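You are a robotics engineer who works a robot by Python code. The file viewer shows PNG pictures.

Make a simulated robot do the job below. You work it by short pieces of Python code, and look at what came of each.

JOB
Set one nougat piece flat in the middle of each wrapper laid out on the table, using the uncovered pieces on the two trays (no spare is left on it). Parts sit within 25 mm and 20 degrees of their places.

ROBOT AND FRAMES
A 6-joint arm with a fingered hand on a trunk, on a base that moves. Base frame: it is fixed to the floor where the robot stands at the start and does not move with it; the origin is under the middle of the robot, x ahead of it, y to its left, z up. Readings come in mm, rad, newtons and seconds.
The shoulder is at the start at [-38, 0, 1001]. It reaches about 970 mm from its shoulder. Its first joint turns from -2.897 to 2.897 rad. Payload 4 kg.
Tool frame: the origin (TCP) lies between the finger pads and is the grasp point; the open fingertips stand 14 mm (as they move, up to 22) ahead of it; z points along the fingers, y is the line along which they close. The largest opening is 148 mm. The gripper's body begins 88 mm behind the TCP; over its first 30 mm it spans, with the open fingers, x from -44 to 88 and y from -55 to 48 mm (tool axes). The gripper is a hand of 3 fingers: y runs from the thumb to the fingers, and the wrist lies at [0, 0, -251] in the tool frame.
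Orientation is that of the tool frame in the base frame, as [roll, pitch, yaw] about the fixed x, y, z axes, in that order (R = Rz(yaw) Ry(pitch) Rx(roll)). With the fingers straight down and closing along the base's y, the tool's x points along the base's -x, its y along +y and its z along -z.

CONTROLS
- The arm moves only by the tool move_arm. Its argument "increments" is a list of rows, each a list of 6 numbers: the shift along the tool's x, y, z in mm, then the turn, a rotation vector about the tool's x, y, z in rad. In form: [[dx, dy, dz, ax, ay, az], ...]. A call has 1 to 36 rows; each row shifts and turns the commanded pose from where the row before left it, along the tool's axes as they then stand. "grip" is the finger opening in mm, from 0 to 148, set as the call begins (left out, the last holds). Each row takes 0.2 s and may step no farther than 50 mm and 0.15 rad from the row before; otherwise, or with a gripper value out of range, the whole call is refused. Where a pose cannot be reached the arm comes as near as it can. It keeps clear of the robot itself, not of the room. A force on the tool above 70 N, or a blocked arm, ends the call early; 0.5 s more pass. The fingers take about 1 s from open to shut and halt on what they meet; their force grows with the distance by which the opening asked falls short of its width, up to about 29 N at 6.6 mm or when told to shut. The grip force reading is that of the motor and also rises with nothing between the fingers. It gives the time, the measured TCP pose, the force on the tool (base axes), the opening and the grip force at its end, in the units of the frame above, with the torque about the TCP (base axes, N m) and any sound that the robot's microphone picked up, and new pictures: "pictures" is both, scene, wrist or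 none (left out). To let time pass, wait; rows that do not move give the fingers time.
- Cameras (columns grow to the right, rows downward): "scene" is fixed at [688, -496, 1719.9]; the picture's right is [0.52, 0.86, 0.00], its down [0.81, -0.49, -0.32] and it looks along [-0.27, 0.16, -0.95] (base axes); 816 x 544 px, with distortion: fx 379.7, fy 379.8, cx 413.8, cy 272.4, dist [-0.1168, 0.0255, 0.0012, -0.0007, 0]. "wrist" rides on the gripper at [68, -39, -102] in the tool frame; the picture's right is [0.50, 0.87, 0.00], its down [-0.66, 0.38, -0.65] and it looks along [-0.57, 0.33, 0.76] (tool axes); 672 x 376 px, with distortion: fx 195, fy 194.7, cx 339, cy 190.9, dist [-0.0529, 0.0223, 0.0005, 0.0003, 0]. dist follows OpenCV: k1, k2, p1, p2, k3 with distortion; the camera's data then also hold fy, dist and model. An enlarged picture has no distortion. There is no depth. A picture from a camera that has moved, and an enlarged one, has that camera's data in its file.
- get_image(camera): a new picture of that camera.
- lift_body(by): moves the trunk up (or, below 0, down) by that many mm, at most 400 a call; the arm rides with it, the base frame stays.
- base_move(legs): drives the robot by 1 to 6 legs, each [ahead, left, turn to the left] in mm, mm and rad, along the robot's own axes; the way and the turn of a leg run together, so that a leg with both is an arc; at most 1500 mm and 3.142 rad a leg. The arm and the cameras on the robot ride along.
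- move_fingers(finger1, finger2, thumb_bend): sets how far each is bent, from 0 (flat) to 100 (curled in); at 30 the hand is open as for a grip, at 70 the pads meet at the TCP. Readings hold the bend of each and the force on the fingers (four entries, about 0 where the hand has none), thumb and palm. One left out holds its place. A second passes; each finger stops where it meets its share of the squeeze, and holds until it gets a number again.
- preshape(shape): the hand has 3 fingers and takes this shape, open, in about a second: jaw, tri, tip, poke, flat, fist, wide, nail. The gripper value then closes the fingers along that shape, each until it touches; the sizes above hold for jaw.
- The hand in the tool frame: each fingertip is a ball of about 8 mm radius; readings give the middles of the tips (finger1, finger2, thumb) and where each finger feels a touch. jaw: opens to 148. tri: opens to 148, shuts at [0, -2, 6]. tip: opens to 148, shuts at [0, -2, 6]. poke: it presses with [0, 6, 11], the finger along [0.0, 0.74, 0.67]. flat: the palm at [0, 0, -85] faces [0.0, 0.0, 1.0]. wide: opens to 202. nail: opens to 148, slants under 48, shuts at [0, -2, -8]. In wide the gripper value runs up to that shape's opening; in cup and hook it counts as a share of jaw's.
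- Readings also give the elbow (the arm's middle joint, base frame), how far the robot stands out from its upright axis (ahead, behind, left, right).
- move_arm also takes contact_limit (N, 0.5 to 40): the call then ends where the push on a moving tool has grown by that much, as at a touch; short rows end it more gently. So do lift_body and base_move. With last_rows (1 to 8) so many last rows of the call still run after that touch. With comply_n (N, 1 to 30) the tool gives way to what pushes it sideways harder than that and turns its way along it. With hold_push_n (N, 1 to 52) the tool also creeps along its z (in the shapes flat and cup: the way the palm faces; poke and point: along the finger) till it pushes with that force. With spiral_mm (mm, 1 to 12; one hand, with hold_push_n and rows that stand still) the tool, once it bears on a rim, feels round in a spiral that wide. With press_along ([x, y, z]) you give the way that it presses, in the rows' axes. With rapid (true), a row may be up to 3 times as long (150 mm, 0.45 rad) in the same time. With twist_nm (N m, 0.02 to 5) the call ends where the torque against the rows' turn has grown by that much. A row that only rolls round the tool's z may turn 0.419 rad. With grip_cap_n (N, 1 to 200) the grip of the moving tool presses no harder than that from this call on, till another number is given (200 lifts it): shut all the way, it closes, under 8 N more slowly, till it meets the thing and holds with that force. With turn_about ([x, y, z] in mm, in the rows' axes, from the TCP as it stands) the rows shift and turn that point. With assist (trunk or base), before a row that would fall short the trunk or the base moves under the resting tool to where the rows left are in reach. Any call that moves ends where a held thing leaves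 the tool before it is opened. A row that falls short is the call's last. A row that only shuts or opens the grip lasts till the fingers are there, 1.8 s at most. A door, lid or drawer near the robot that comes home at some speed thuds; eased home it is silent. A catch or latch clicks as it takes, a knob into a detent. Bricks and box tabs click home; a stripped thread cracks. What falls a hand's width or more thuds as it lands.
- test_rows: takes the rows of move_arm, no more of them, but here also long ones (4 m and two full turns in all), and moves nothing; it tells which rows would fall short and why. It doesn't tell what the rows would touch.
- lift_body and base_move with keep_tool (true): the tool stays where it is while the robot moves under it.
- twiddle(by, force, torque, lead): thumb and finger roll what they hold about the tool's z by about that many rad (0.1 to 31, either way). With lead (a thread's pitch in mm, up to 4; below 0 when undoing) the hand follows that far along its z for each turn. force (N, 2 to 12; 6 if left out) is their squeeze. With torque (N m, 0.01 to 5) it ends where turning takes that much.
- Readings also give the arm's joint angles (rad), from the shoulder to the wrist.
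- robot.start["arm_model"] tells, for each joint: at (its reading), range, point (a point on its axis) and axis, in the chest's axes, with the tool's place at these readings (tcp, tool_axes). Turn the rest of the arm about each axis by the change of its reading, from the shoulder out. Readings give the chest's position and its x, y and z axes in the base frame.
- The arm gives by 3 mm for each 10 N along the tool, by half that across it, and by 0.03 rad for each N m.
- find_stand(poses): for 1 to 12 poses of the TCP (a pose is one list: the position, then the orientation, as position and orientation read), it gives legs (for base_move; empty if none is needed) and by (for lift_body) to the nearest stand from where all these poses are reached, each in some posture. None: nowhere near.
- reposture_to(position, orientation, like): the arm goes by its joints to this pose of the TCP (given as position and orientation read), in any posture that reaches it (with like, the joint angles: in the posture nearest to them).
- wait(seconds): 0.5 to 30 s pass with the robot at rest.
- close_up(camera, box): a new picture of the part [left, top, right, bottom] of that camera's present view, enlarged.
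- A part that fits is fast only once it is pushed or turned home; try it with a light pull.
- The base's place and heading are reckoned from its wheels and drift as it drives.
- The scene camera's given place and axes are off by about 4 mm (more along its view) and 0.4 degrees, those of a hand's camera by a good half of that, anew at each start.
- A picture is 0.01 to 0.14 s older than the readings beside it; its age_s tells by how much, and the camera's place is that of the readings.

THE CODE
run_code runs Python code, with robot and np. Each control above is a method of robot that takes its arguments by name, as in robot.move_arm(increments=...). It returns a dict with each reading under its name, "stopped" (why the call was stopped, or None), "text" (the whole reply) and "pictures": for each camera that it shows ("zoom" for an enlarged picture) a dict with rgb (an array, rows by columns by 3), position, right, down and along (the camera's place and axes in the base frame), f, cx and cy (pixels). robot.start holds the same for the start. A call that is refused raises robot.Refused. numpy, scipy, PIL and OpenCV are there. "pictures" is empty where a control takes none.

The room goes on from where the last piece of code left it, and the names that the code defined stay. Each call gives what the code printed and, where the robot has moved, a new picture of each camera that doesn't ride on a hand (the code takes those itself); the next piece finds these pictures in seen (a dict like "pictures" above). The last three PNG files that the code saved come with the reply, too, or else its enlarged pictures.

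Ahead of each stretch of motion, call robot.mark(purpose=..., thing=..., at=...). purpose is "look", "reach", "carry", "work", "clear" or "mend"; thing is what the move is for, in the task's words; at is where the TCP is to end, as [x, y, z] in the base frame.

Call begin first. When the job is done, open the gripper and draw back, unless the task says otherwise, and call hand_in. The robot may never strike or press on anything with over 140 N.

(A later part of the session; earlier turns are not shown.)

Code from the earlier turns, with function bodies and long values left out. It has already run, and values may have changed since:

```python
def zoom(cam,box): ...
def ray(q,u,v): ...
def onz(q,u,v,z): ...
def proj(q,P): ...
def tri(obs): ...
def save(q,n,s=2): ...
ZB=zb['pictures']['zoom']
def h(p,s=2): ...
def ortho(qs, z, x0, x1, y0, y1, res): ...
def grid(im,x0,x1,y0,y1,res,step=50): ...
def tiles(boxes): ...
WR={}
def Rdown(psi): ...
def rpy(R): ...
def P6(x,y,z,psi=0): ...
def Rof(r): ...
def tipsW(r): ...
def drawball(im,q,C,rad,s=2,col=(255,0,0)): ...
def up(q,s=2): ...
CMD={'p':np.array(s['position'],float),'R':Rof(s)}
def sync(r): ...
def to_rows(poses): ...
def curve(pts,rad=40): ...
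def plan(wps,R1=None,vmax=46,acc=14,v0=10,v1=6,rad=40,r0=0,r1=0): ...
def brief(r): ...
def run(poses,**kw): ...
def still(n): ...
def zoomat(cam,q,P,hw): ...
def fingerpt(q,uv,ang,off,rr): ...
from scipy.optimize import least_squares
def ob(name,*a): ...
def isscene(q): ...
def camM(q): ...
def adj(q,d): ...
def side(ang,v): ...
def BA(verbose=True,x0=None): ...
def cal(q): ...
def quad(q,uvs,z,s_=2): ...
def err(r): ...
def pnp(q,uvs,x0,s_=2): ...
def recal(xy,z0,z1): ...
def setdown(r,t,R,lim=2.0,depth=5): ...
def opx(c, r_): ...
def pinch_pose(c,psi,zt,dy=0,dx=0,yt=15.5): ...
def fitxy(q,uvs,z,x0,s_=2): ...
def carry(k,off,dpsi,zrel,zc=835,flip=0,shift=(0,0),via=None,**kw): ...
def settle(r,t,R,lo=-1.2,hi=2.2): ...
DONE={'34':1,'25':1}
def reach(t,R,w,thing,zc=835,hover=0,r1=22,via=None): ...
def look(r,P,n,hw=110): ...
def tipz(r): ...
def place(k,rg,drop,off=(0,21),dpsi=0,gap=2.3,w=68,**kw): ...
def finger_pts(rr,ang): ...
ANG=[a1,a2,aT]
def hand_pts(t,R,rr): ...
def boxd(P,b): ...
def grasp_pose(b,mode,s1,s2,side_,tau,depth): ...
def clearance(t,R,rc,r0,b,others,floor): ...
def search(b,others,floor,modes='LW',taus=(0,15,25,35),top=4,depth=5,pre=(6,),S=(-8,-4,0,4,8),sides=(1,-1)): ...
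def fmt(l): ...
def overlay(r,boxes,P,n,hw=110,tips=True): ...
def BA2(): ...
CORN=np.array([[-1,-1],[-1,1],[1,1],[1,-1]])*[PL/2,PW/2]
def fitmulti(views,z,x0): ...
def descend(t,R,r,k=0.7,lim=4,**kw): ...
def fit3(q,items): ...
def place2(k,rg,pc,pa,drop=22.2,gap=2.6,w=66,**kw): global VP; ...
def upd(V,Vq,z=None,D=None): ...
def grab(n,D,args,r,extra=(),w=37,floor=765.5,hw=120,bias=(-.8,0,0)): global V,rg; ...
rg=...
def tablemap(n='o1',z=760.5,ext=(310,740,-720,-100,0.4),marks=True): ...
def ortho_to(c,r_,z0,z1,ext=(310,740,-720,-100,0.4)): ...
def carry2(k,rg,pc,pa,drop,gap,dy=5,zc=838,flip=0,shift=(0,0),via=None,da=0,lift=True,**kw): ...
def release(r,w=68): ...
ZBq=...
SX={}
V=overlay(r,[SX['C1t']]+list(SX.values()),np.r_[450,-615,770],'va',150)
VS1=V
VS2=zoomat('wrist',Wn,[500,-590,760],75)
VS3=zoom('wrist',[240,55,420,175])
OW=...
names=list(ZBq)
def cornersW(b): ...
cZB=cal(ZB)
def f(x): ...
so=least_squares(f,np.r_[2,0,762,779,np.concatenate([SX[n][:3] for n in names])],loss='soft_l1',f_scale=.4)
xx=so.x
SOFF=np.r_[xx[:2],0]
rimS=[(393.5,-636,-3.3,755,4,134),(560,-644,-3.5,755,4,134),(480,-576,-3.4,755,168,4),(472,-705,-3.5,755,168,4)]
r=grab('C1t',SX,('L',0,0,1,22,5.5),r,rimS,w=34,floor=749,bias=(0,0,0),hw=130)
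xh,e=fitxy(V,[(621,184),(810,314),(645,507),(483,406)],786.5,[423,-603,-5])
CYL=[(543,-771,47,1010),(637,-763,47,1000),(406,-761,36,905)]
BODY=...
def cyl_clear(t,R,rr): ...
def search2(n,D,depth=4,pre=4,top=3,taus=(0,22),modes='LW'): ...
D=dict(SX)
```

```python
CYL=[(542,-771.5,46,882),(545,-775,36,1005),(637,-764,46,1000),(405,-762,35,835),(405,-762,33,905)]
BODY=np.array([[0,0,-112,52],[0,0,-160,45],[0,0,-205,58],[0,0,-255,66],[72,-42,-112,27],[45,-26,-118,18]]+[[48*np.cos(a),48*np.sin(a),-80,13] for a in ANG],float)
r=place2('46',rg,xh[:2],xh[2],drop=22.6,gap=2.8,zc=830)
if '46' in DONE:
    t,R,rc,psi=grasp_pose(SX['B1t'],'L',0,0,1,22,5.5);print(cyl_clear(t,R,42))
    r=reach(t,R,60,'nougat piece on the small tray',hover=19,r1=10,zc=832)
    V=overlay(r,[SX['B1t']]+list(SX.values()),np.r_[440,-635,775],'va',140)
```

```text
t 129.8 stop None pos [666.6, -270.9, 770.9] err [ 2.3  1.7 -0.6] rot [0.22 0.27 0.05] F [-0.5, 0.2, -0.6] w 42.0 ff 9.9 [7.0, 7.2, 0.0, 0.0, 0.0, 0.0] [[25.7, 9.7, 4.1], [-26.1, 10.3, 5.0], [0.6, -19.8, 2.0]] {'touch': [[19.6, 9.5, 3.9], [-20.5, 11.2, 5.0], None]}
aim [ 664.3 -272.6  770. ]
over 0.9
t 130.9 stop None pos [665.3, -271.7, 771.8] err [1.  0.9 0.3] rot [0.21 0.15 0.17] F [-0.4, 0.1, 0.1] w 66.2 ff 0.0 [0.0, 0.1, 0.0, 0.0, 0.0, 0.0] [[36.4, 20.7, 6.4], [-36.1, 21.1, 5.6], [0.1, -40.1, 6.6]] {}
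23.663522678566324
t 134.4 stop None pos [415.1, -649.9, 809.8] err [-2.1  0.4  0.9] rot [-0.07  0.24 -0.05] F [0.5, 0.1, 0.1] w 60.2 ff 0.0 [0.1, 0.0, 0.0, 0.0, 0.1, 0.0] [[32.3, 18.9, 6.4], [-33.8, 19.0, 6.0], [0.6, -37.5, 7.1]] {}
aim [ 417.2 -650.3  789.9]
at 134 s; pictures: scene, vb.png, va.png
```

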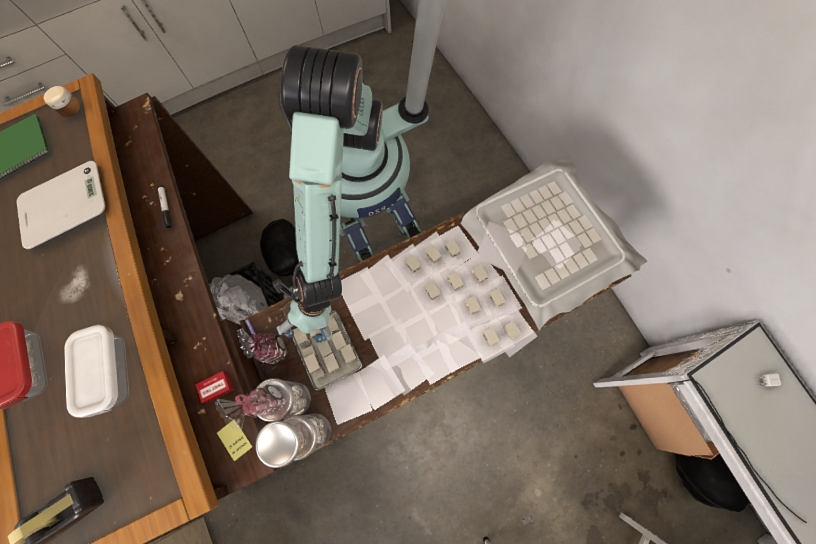

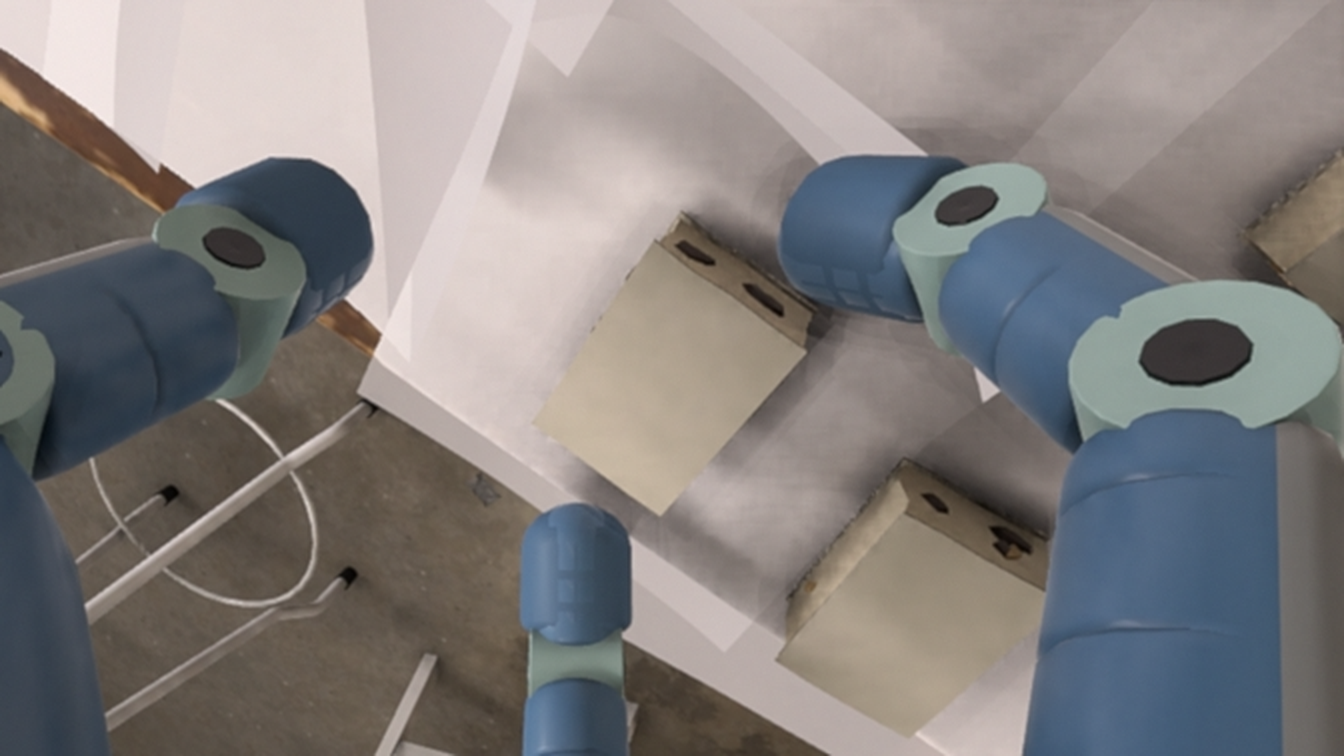

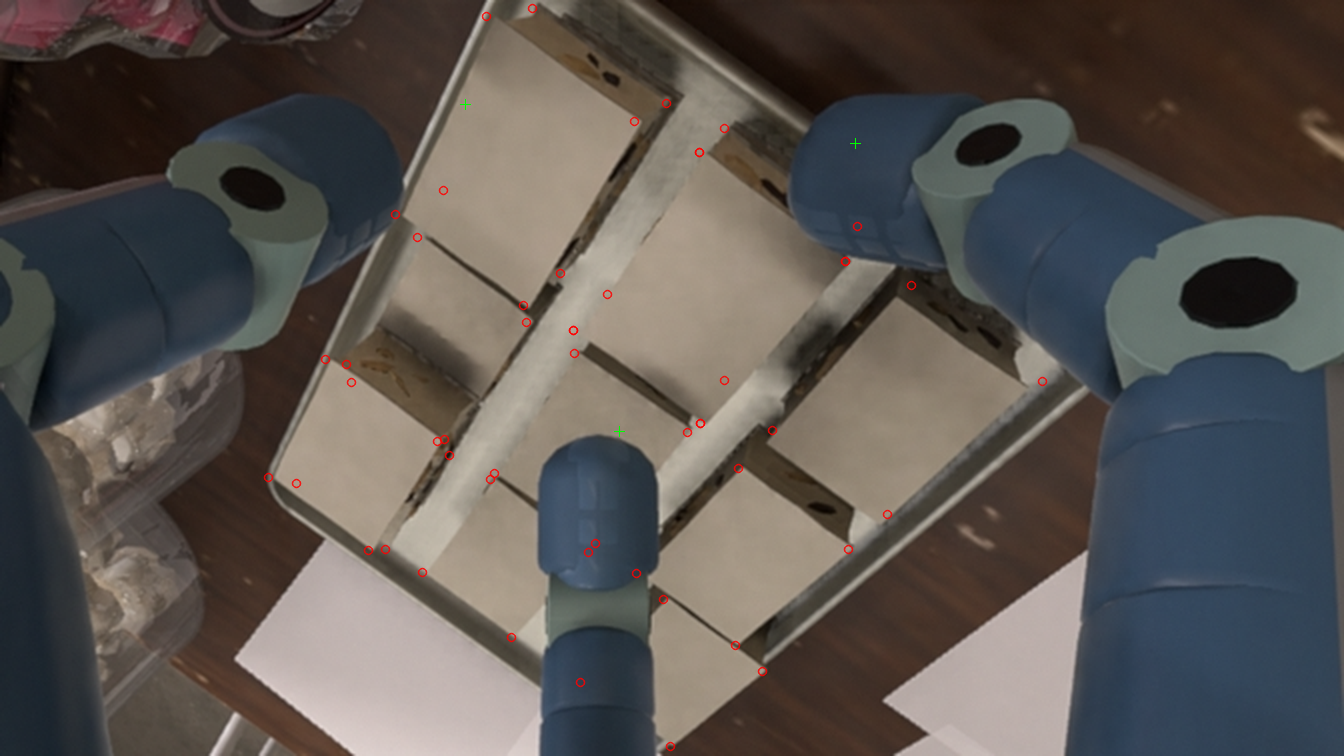

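```python
print(pnp(VP,[(654,241),(806,352),(661,516),(532,422)],[664,-260,761,0,0,0]),WR['46'][:2])
upd(V,{'B1t':[(706,153),None,(705,422),(578,330)],'C1':[(897,295),(1030,385),None,(768,443)]},D=SX)
r=grab('B1t',SX,('L',0,0,1,22,5.5),r,rimS,w=34,floor=749,bias=(0,0,0),hw=130)
```

```text
(array([ 666.6, -260.8,  760.9,    1.1,   -0.9,   -4.5]), np.float64(0.1)) (array([ 664.48050299, -260.48933758]), np.float64(-3.5437253908194464))
B1t (417.5, -637.8, -4.5, 784.2) 0.3
C1 (426.3, -597.0, -1.3, 766.5) 0.1
[ 416.6 -649.5  789.9] 30.2 -4.5 clear 4.0
t 135.7 stop None pos [416.8, -649.5, 789.9] err [-1.2  0.3  0.6] rot [-0.07  0.24  0.05] F [0.5, -0.2, 0.0] w 60.2 ff 0.1 [0.0, 0.0, 0.1, 0.0, 0.1, 0.0] [[32.3, 18.9, 6.4], [-33.8, 19.0, 6.0], [0.6, -37.5, 7.1]] {}
off aim [ 0.2  0.  -0. ]
t 140.9 stop None pos [416.9, -649.5, 790.0] err [-1.1  0.3  0.7] rot [-0.07  0.24  0.05] F [-0.1, -0.3, 0.3] w 42.2 ff 10.1 [7.4, 7.5, 0.1, 0.0, 0.1, 0.0] [[25.9, 9.9, 3.7], [-24.2, 8.7, 3.8], [0.1, -20.9, 2.3]] {'touch': [[20.9, 10.0, 3.9], [-19.8, 9.2, 4.9], None]}
at 141 s; pictures: scene, va.png, vb.png
```

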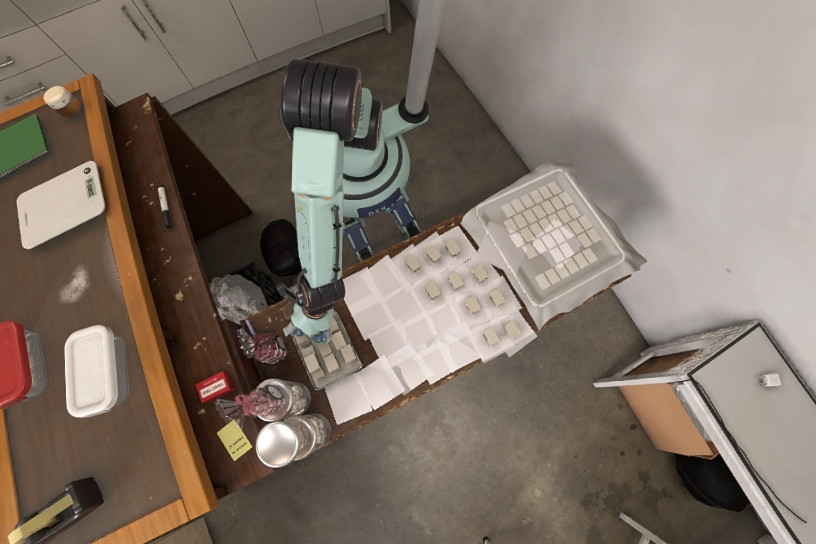

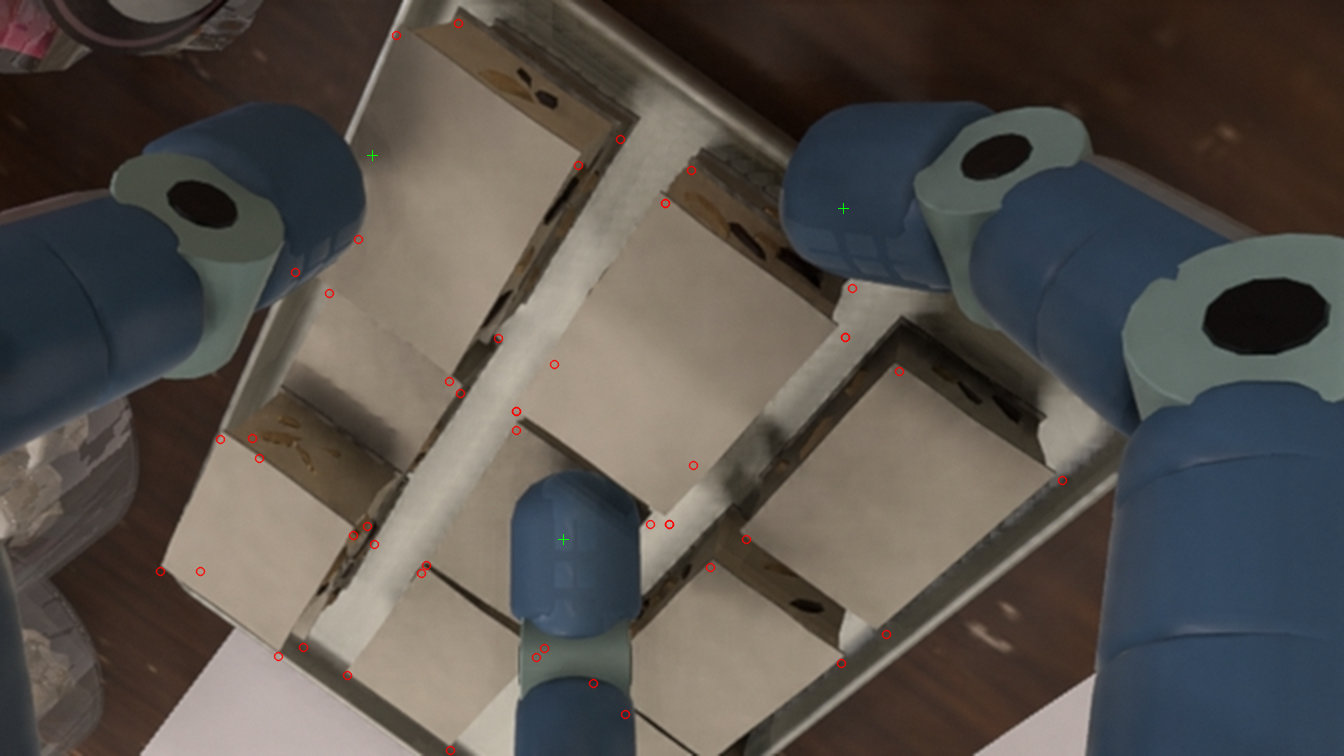

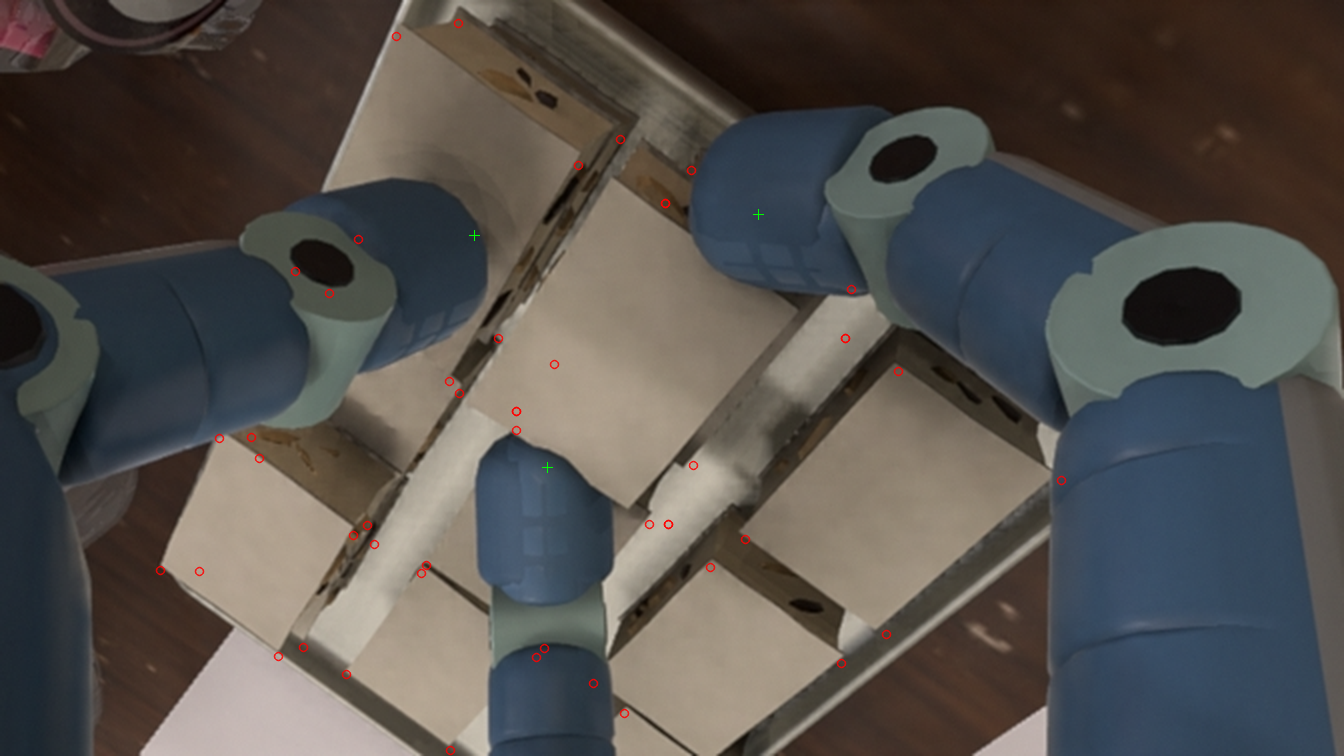

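```python
xh,e=fitxy(V,[(612,177),(799,308),(632,508),(469,404)],787,[417,-643,-5]);print(xh,e)
SX.pop('B1t')
r=place2('45',rg,xh[:2],xh[2],drop=22.6,gap=3.6,zc=830)
for a in ((0,0,1,22),(4,-4,1,22),(6,-6,1,22),(6,-6,1,30),(4,-4,1,30)):
    t,R,rc,psi=grasp_pose(SX['At'],'L',*a,5.5);print(a,round(psi),cyl_clear(t,R,37.5).round(1))
for a in (('L',0,0,-1,0),('L',4,4,-1,0),('W',0,0,-1,0),('W',0,0,-1,22),('W',5,5,-1,22),('W',0,0,1,0),('L',-6,6,1,30)):
    t,R,rc,psi=grasp_pose(SX['A1t'],*a,5.5);print('A1t',a,round(psi),cyl_clear(t,R,rc+6).round(1))
```

```text
[ 417.2 -644.3   -2.3] 1.1
t 144.3 stop None pos [641.4, -351.8, 772.2] err [-0.1  0.7 -0.3] rot [ 0.01 -0.06 -0.05] F [0.1, -0.7, -0.3] w 42.2 ff 10.0 [7.2, 7.4, 0.0, 0.0, 0.0, 0.0] [[25.9, 9.9, 3.7], [-24.2, 8.7, 3.8], [0.1, -20.9, 2.3]] {'touch': [[20.9, 9.6, 4.3], [-20.0, 8.5, 3.9], None]}
aim [ 641.5 -352.5  771. ]
over 1.2
t 145.3 stop None pos [641.2, -351.9, 772.5] err [-0.3  0.6  0. ] rot [ 0.07 -0.07 -0.05] F [-0.2, 0.4, -0.6] w 66.4 ff 0.1 [0.0, 0.0, 0.1, 0.1, 0.0, 0.1] [[36.1, 21.1, 5.6], [-36.0, 21.0, 5.5], [-0.6, -40.4, 6.0]] {}
(0, 0, 1, 22) -4 6.5
(4, -4, 1, 22) -13 13.5
(6, -6, 1, 22) -17 17.1
(6, -6, 1, 30) -17 19.2
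(4, -4, 1, 30) -13 16.1
A1t ('L', 0, 0, -1, 0) -183 16.4
A1t ('L', 4, 4, -1, 0) -183 20.4
A1t ('W', 0, 0, -1, 0) -93 -1.1
A1t ('W', 0, 0, -1, 22) -93 3.2
A1t ('W', 5, 5, -1, 22) -93 1.2
A1t ('W', 0, 0, 1, 0) 87 -7.7
A1t ('L', -6, 6, 1, 30) 10 -0.4
at 145 s; pictures: scene, va.png, vb.png
```

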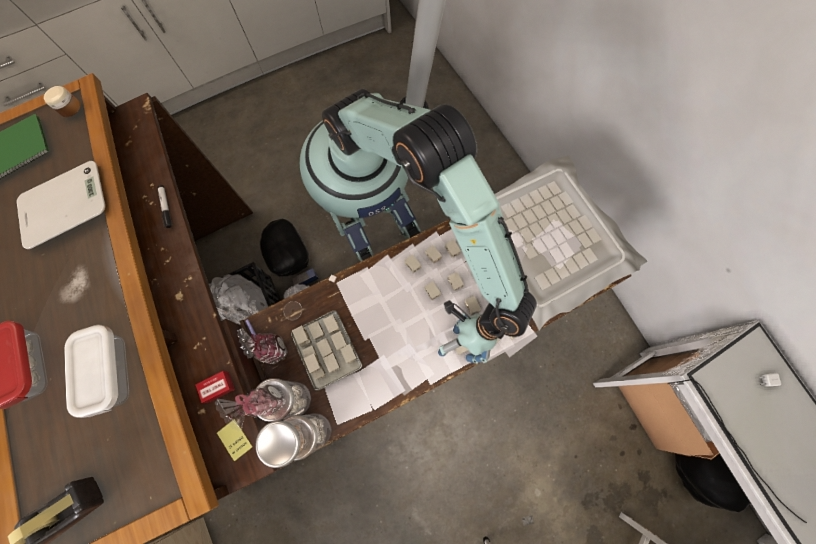

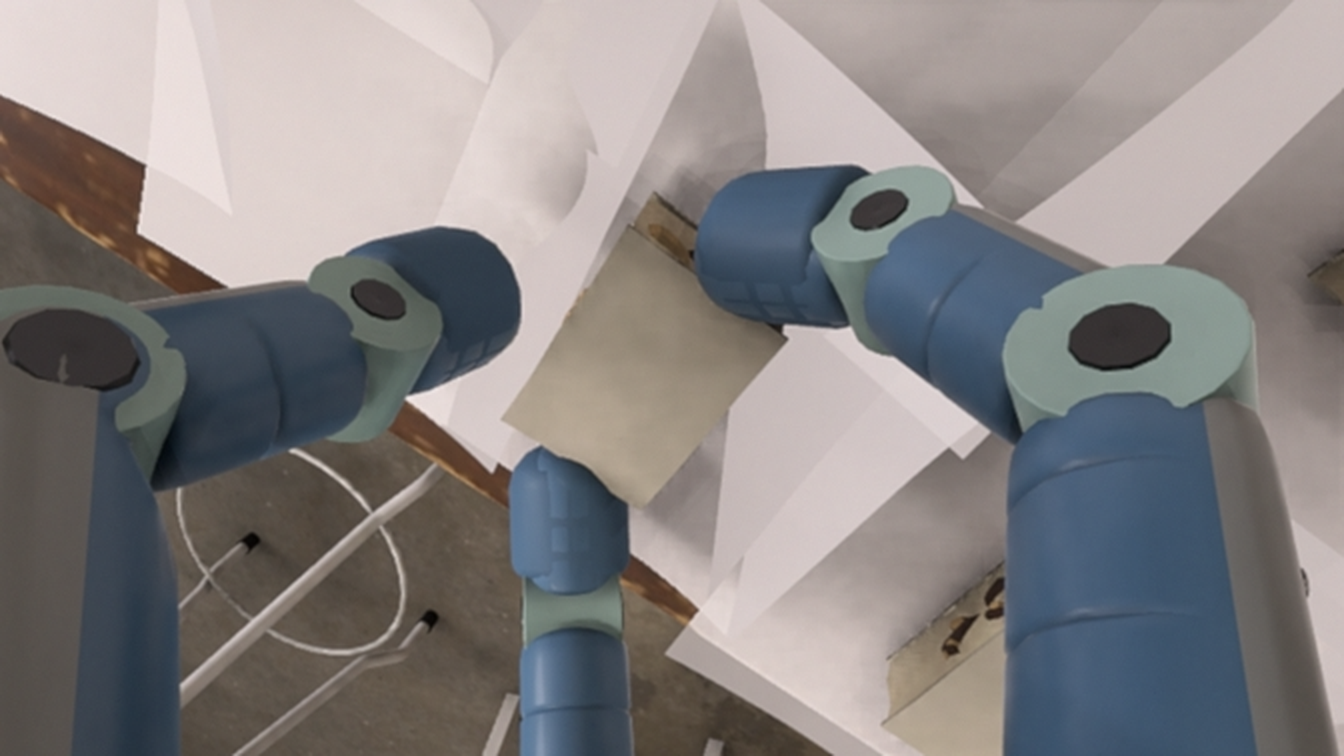

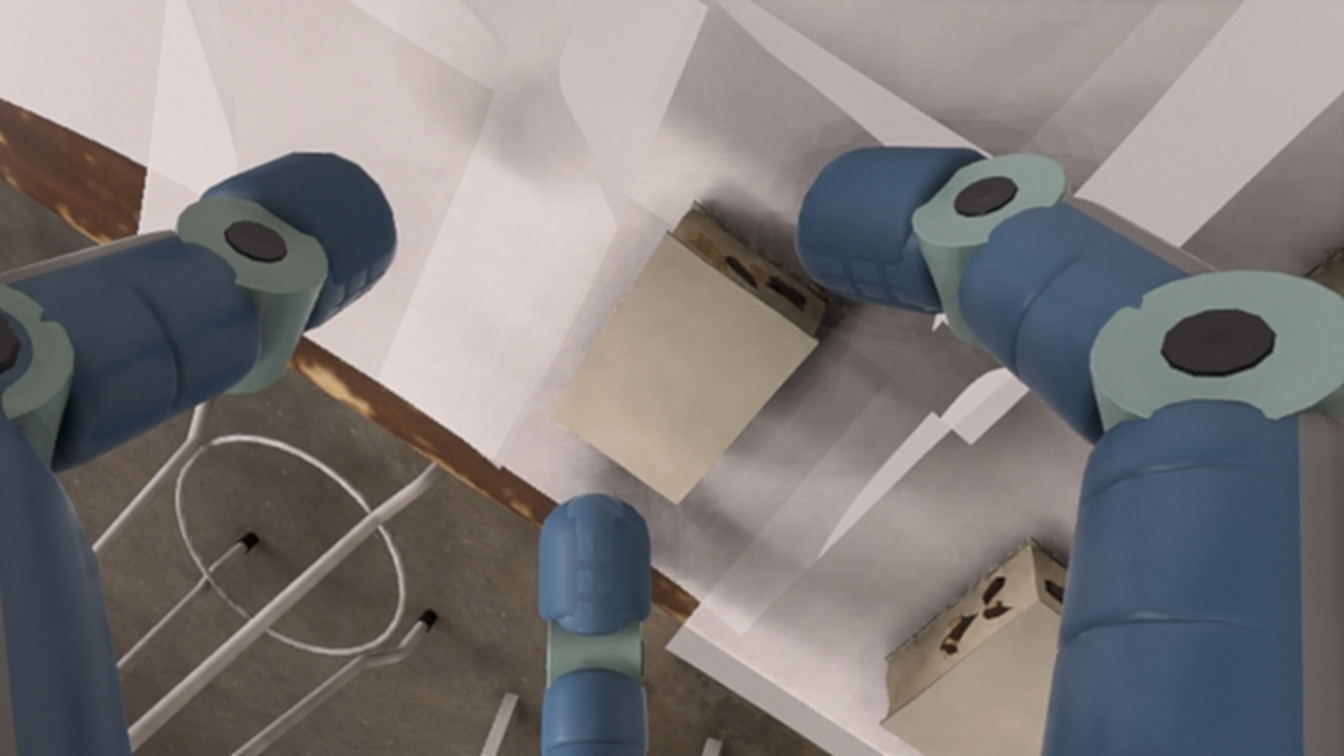

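```python
print(pnp(VP,[(669,232),(819,341),(677,504),(547,413)],[642,-343,761,0,0,0]),WR['45'][:2])
t,R,rc,psi=grasp_pose(SX['At'],'L',7,-5,1,24,5.5);print(cyl_clear(t,R,37.5))
r=reach(t,R,58,'nougat piece on the small tray',hover=19,r1=10,zc=832)
V=overlay(r,[SX['At']]+list(SX.values()),np.r_[490,-670,775],'va',150);save(r['pictures']['wrist'],'w')
```

```text
(array([ 6.426e+02, -3.419e+02,  7.596e+02, -6.000e-01, -1.500e+00,
       -6.800e+00]), np.float64(0.3)) (array([ 642.73975447, -342.7172407 ]), np.float64(-5.578905314535973))
18.132467386387788
t 148.5 stop None pos [491.9, -693.0, 810.0] err [-0.1 -1.2  0.5] rot [-0.18 -0.06  0.12] F [0.5, 0.0, 0.0] w 57.8 ff 0.1 [0.0, 0.0, 0.1, 0.1, 0.1, 0.0] [[31.7, 18.8, 5.7], [-32.8, 18.1, 6.6], [-0.3, -37.5, 5.9]] {}
aim [ 492.  -691.8  790.5]
at 149 s; pictures: scene, va.png, w.png
```

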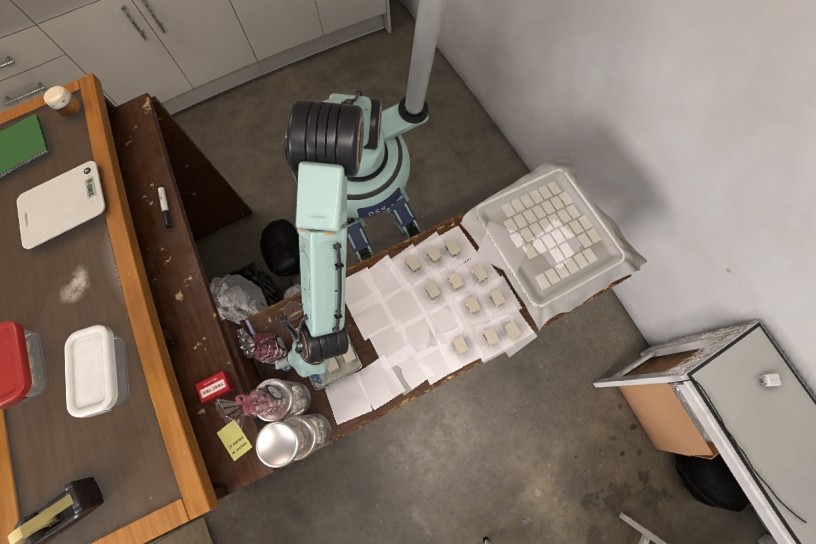

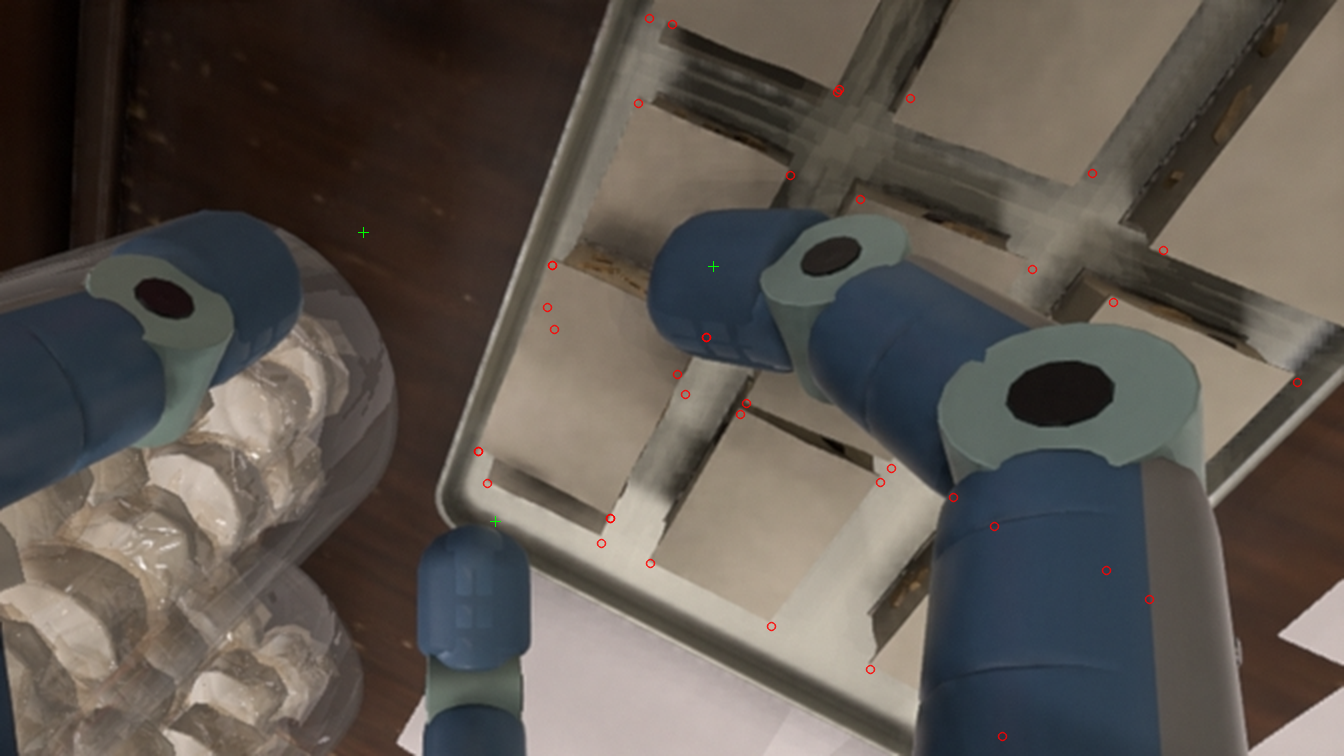

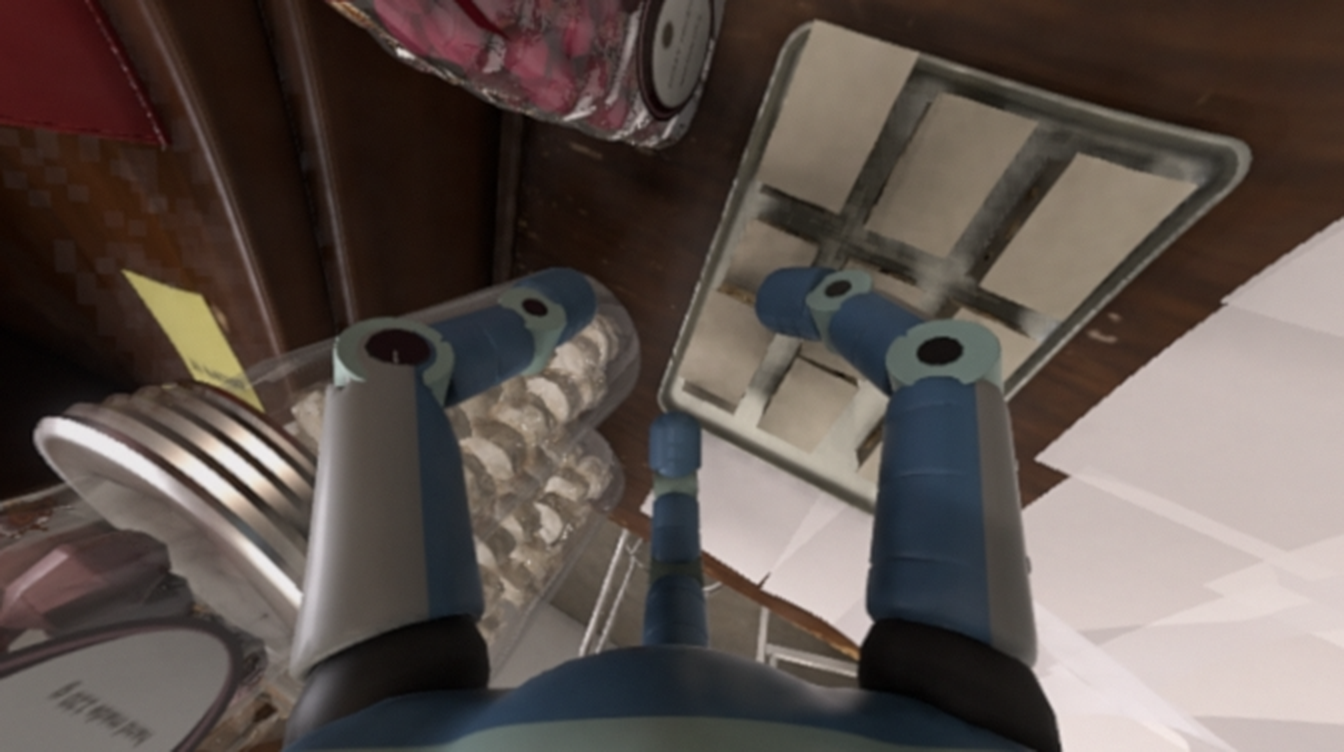

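```python
VT=zoom('wrist',[360,0,640,180]);save(VT,'vc')
upd(V,{'At':[(556,258),None,(611,512),(481,448)]},D=SX)
r=grab('At',SX,('L',7,-5,1,24,5.5),r,rimS,w=34,floor=749,bias=(0,0,0),hw=130)
```

```text
At (494.1, -681.4, -4.0, 784.2) 0.4
[ 490.8 -691.6  790.5] 31.0 -16.9 clear 3.7
t 149.9 stop None pos [490.8, -692.8, 791.6] err [-0.  -2.   1.5] rot [-0.18 -0.06  0.22] F [0.3, -0.3, 0.1] w 57.8 ff 0.0 [0.0, 0.0, 0.0, 0.0, 0.1, 0.0] [[31.7, 18.8, 5.7], [-32.8, 18.1, 6.6], [-0.3, -37.5, 5.9]] {}
off aim [ 0.  -1.2  1.1]
t 155.1 stop None pos [490.9, -692.8, 791.6] err [ 0.1 -2.   1.5] rot [-0.18 -0.06  0.22] F [0.2, -0.4, -0.4] w 42.6 ff 10.2 [7.5, 7.6, 0.0, 0.0, 0.0, 0.1] [[26.7, 11.4, 5.3], [-25.9, 9.1, 4.3], [0.5, -20.0, 2.2]] {'touch': [[20.6, 12.9, 3.8], [-20.4, 8.7, 5.4], None]}
at 155 s; pictures: scene, vc.png, va.png, vb.png
```

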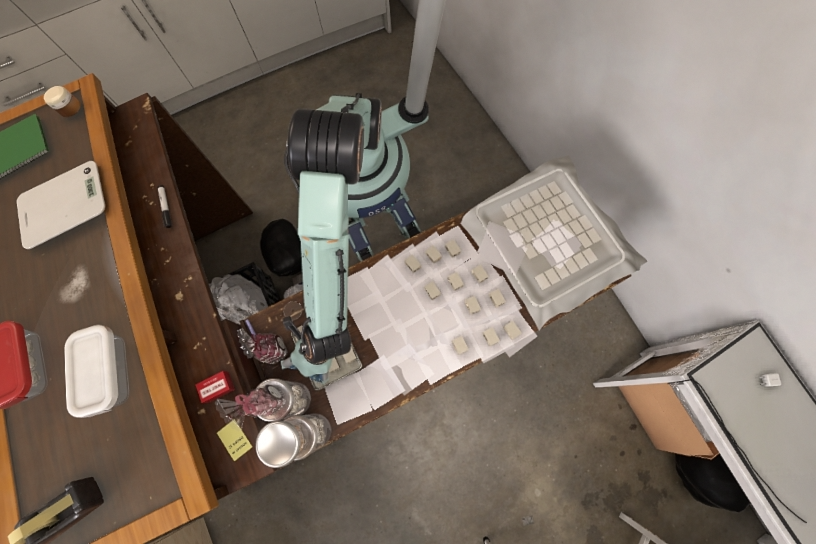

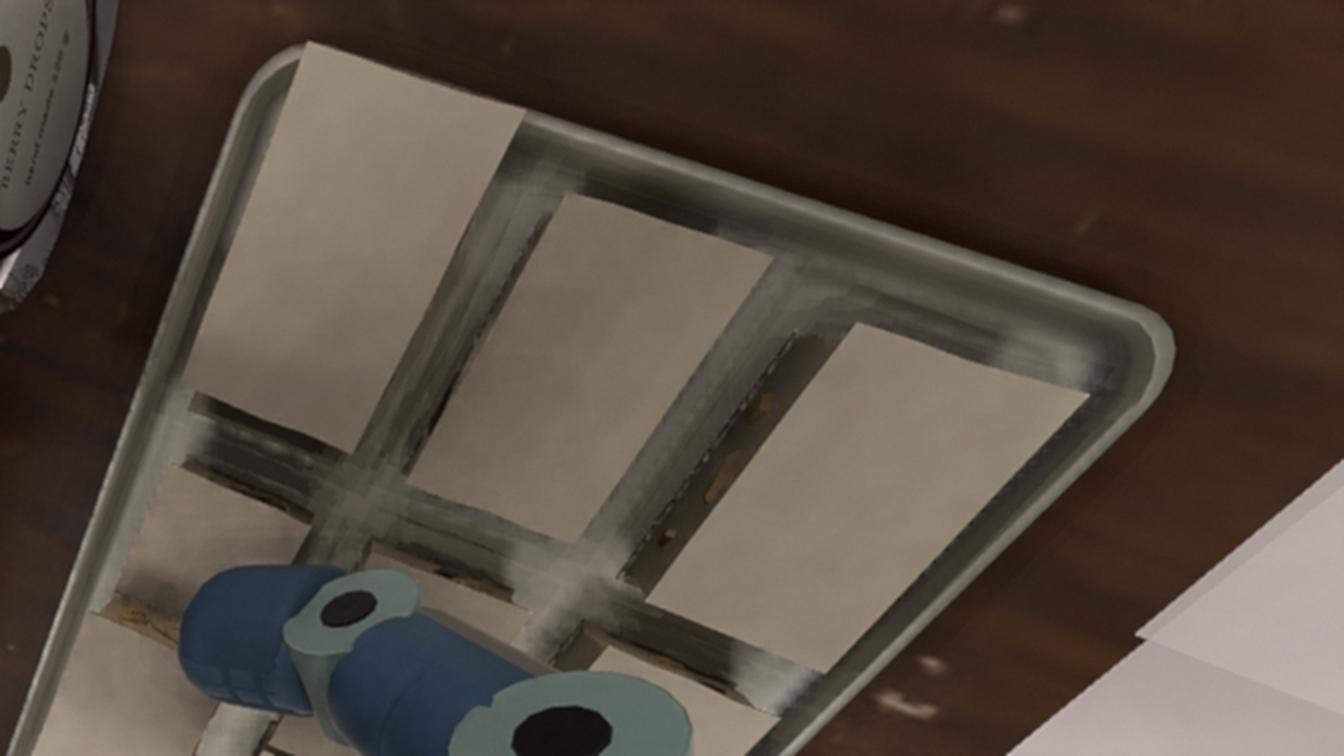

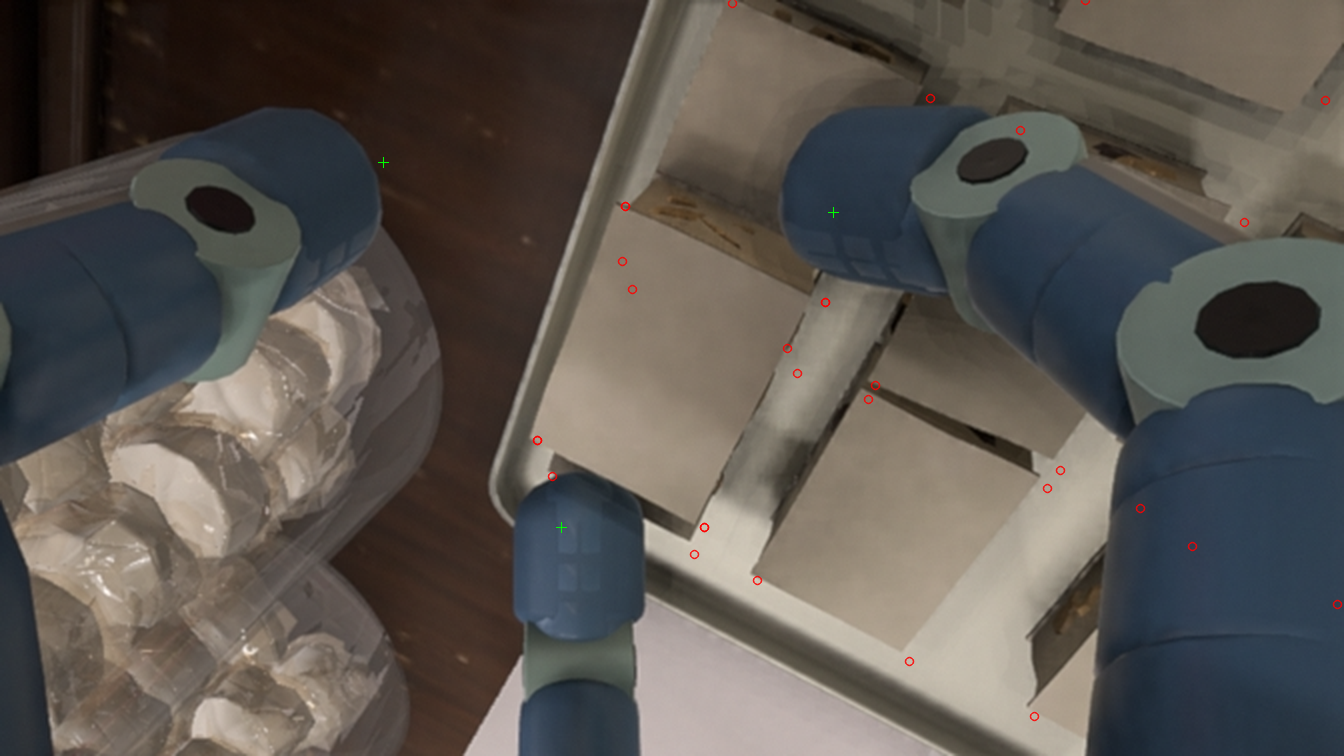

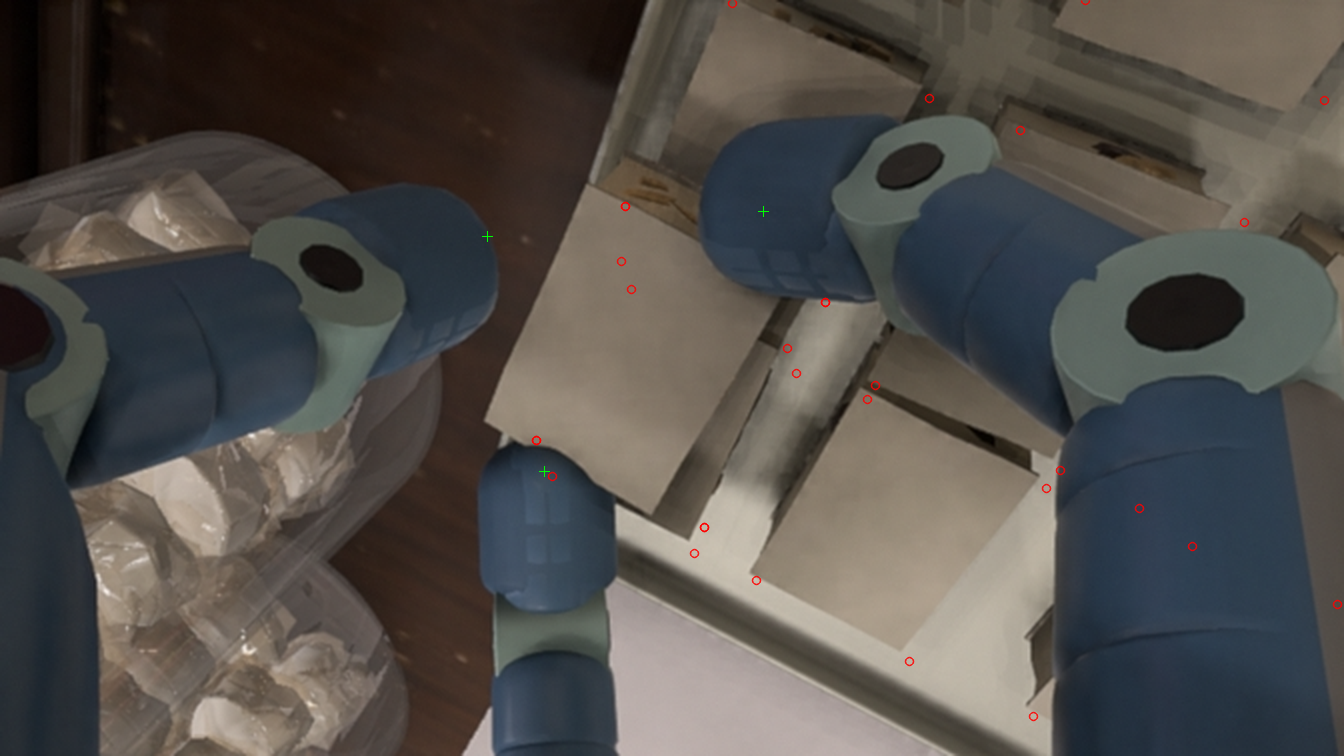

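```python
xh,e=fitxy(V,[(587,183),None,(651,516),(484,421)],787,[494,-687,-5]);print(xh,e)
SX.pop('At')
upd(VT,{'B1':[(567,194),(773,258),(576,541),(409,483)],'C1':[(855,322),(1089,395),(826,675),(648,597)],'A1t':[(308,41),(526,112),None,(181,385)]},D=SX)
p0=CMD['p'].copy()
r=place2('44',rg,xh[:2],xh[2],drop=22.6,gap=3.4,zc=830,lift=False,via=[np.r_[p0[0],p0[1]+4,832]])
print(search2('C3',SX,depth=4.5,pre=4,top=8,taus=(0,15,22,30),modes='W'))
```

```text
[ 493.3 -687.6   -7.8] 0.6
B1 (421.4, -639.3, -2.1, 766.5) 0.6
C1 (426.8, -598.6, -2.2, 766.5) 0.7
A1t (417.3, -676.8, -2.6, 784.2) 0.2
t 158.1 stop None pos [632.6, -413.7, 773.3] err [-2.5  2.3 -0.6] rot [-0.13  0.14 -0.25] F [0.5, -0.2, -0.5] w 42.5 ff 10.1 [7.3, 7.4, 0.0, 0.1, 0.0, 0.0] [[26.7, 11.4, 5.3], [-25.8, 8.2, 4.1], [0.5, -20.0, 2.2]] {'touch': [[19.6, 10.8, 3.9], [-21.3, 9.1, 4.5], None]}
aim [ 635.1 -416.   772.4]
over 1.2
t 159.2 stop None pos [633.0, -412.8, 774.7] err [-2.1  3.2  0.8] rot [-0.13  0.14 -0.25] F [0.4, 0.4, 0.0] w 65.7 ff 0.0 [0.1, 0.0, 0.0, 0.0, 0.0, 0.0] [[35.6, 21.3, 6.2], [-36.5, 20.9, 5.1], [-0.2, -40.7, 6.0]] {}
[(-2.11, -1.7, 'W', -5, 5, 1, 0, 72, 19), (-2.17, -0.5, 'W', 15, 5, -1, 30, -80, 78), (-2.41, -0.8, 'W', 15, 5, -1, 22, -80, 74), (-2.58, -1.7, 'W', 0, 10, 1, 0, 72, 19), (-2.59, -1.7, 'W', -10, 0, 1, 0, 72, 19), (-2.79, -2.3, 'W', 0, 5, 1, 0, 79, 24), (-2.84, -2.4, 'W', -5, 0, 1, 0, 79, 24), (-2.98, -3.0, 'W', 0, 0, 1, 0, 86, 31)]
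at 159 s; pictures: scene, va.png, vb.png
```

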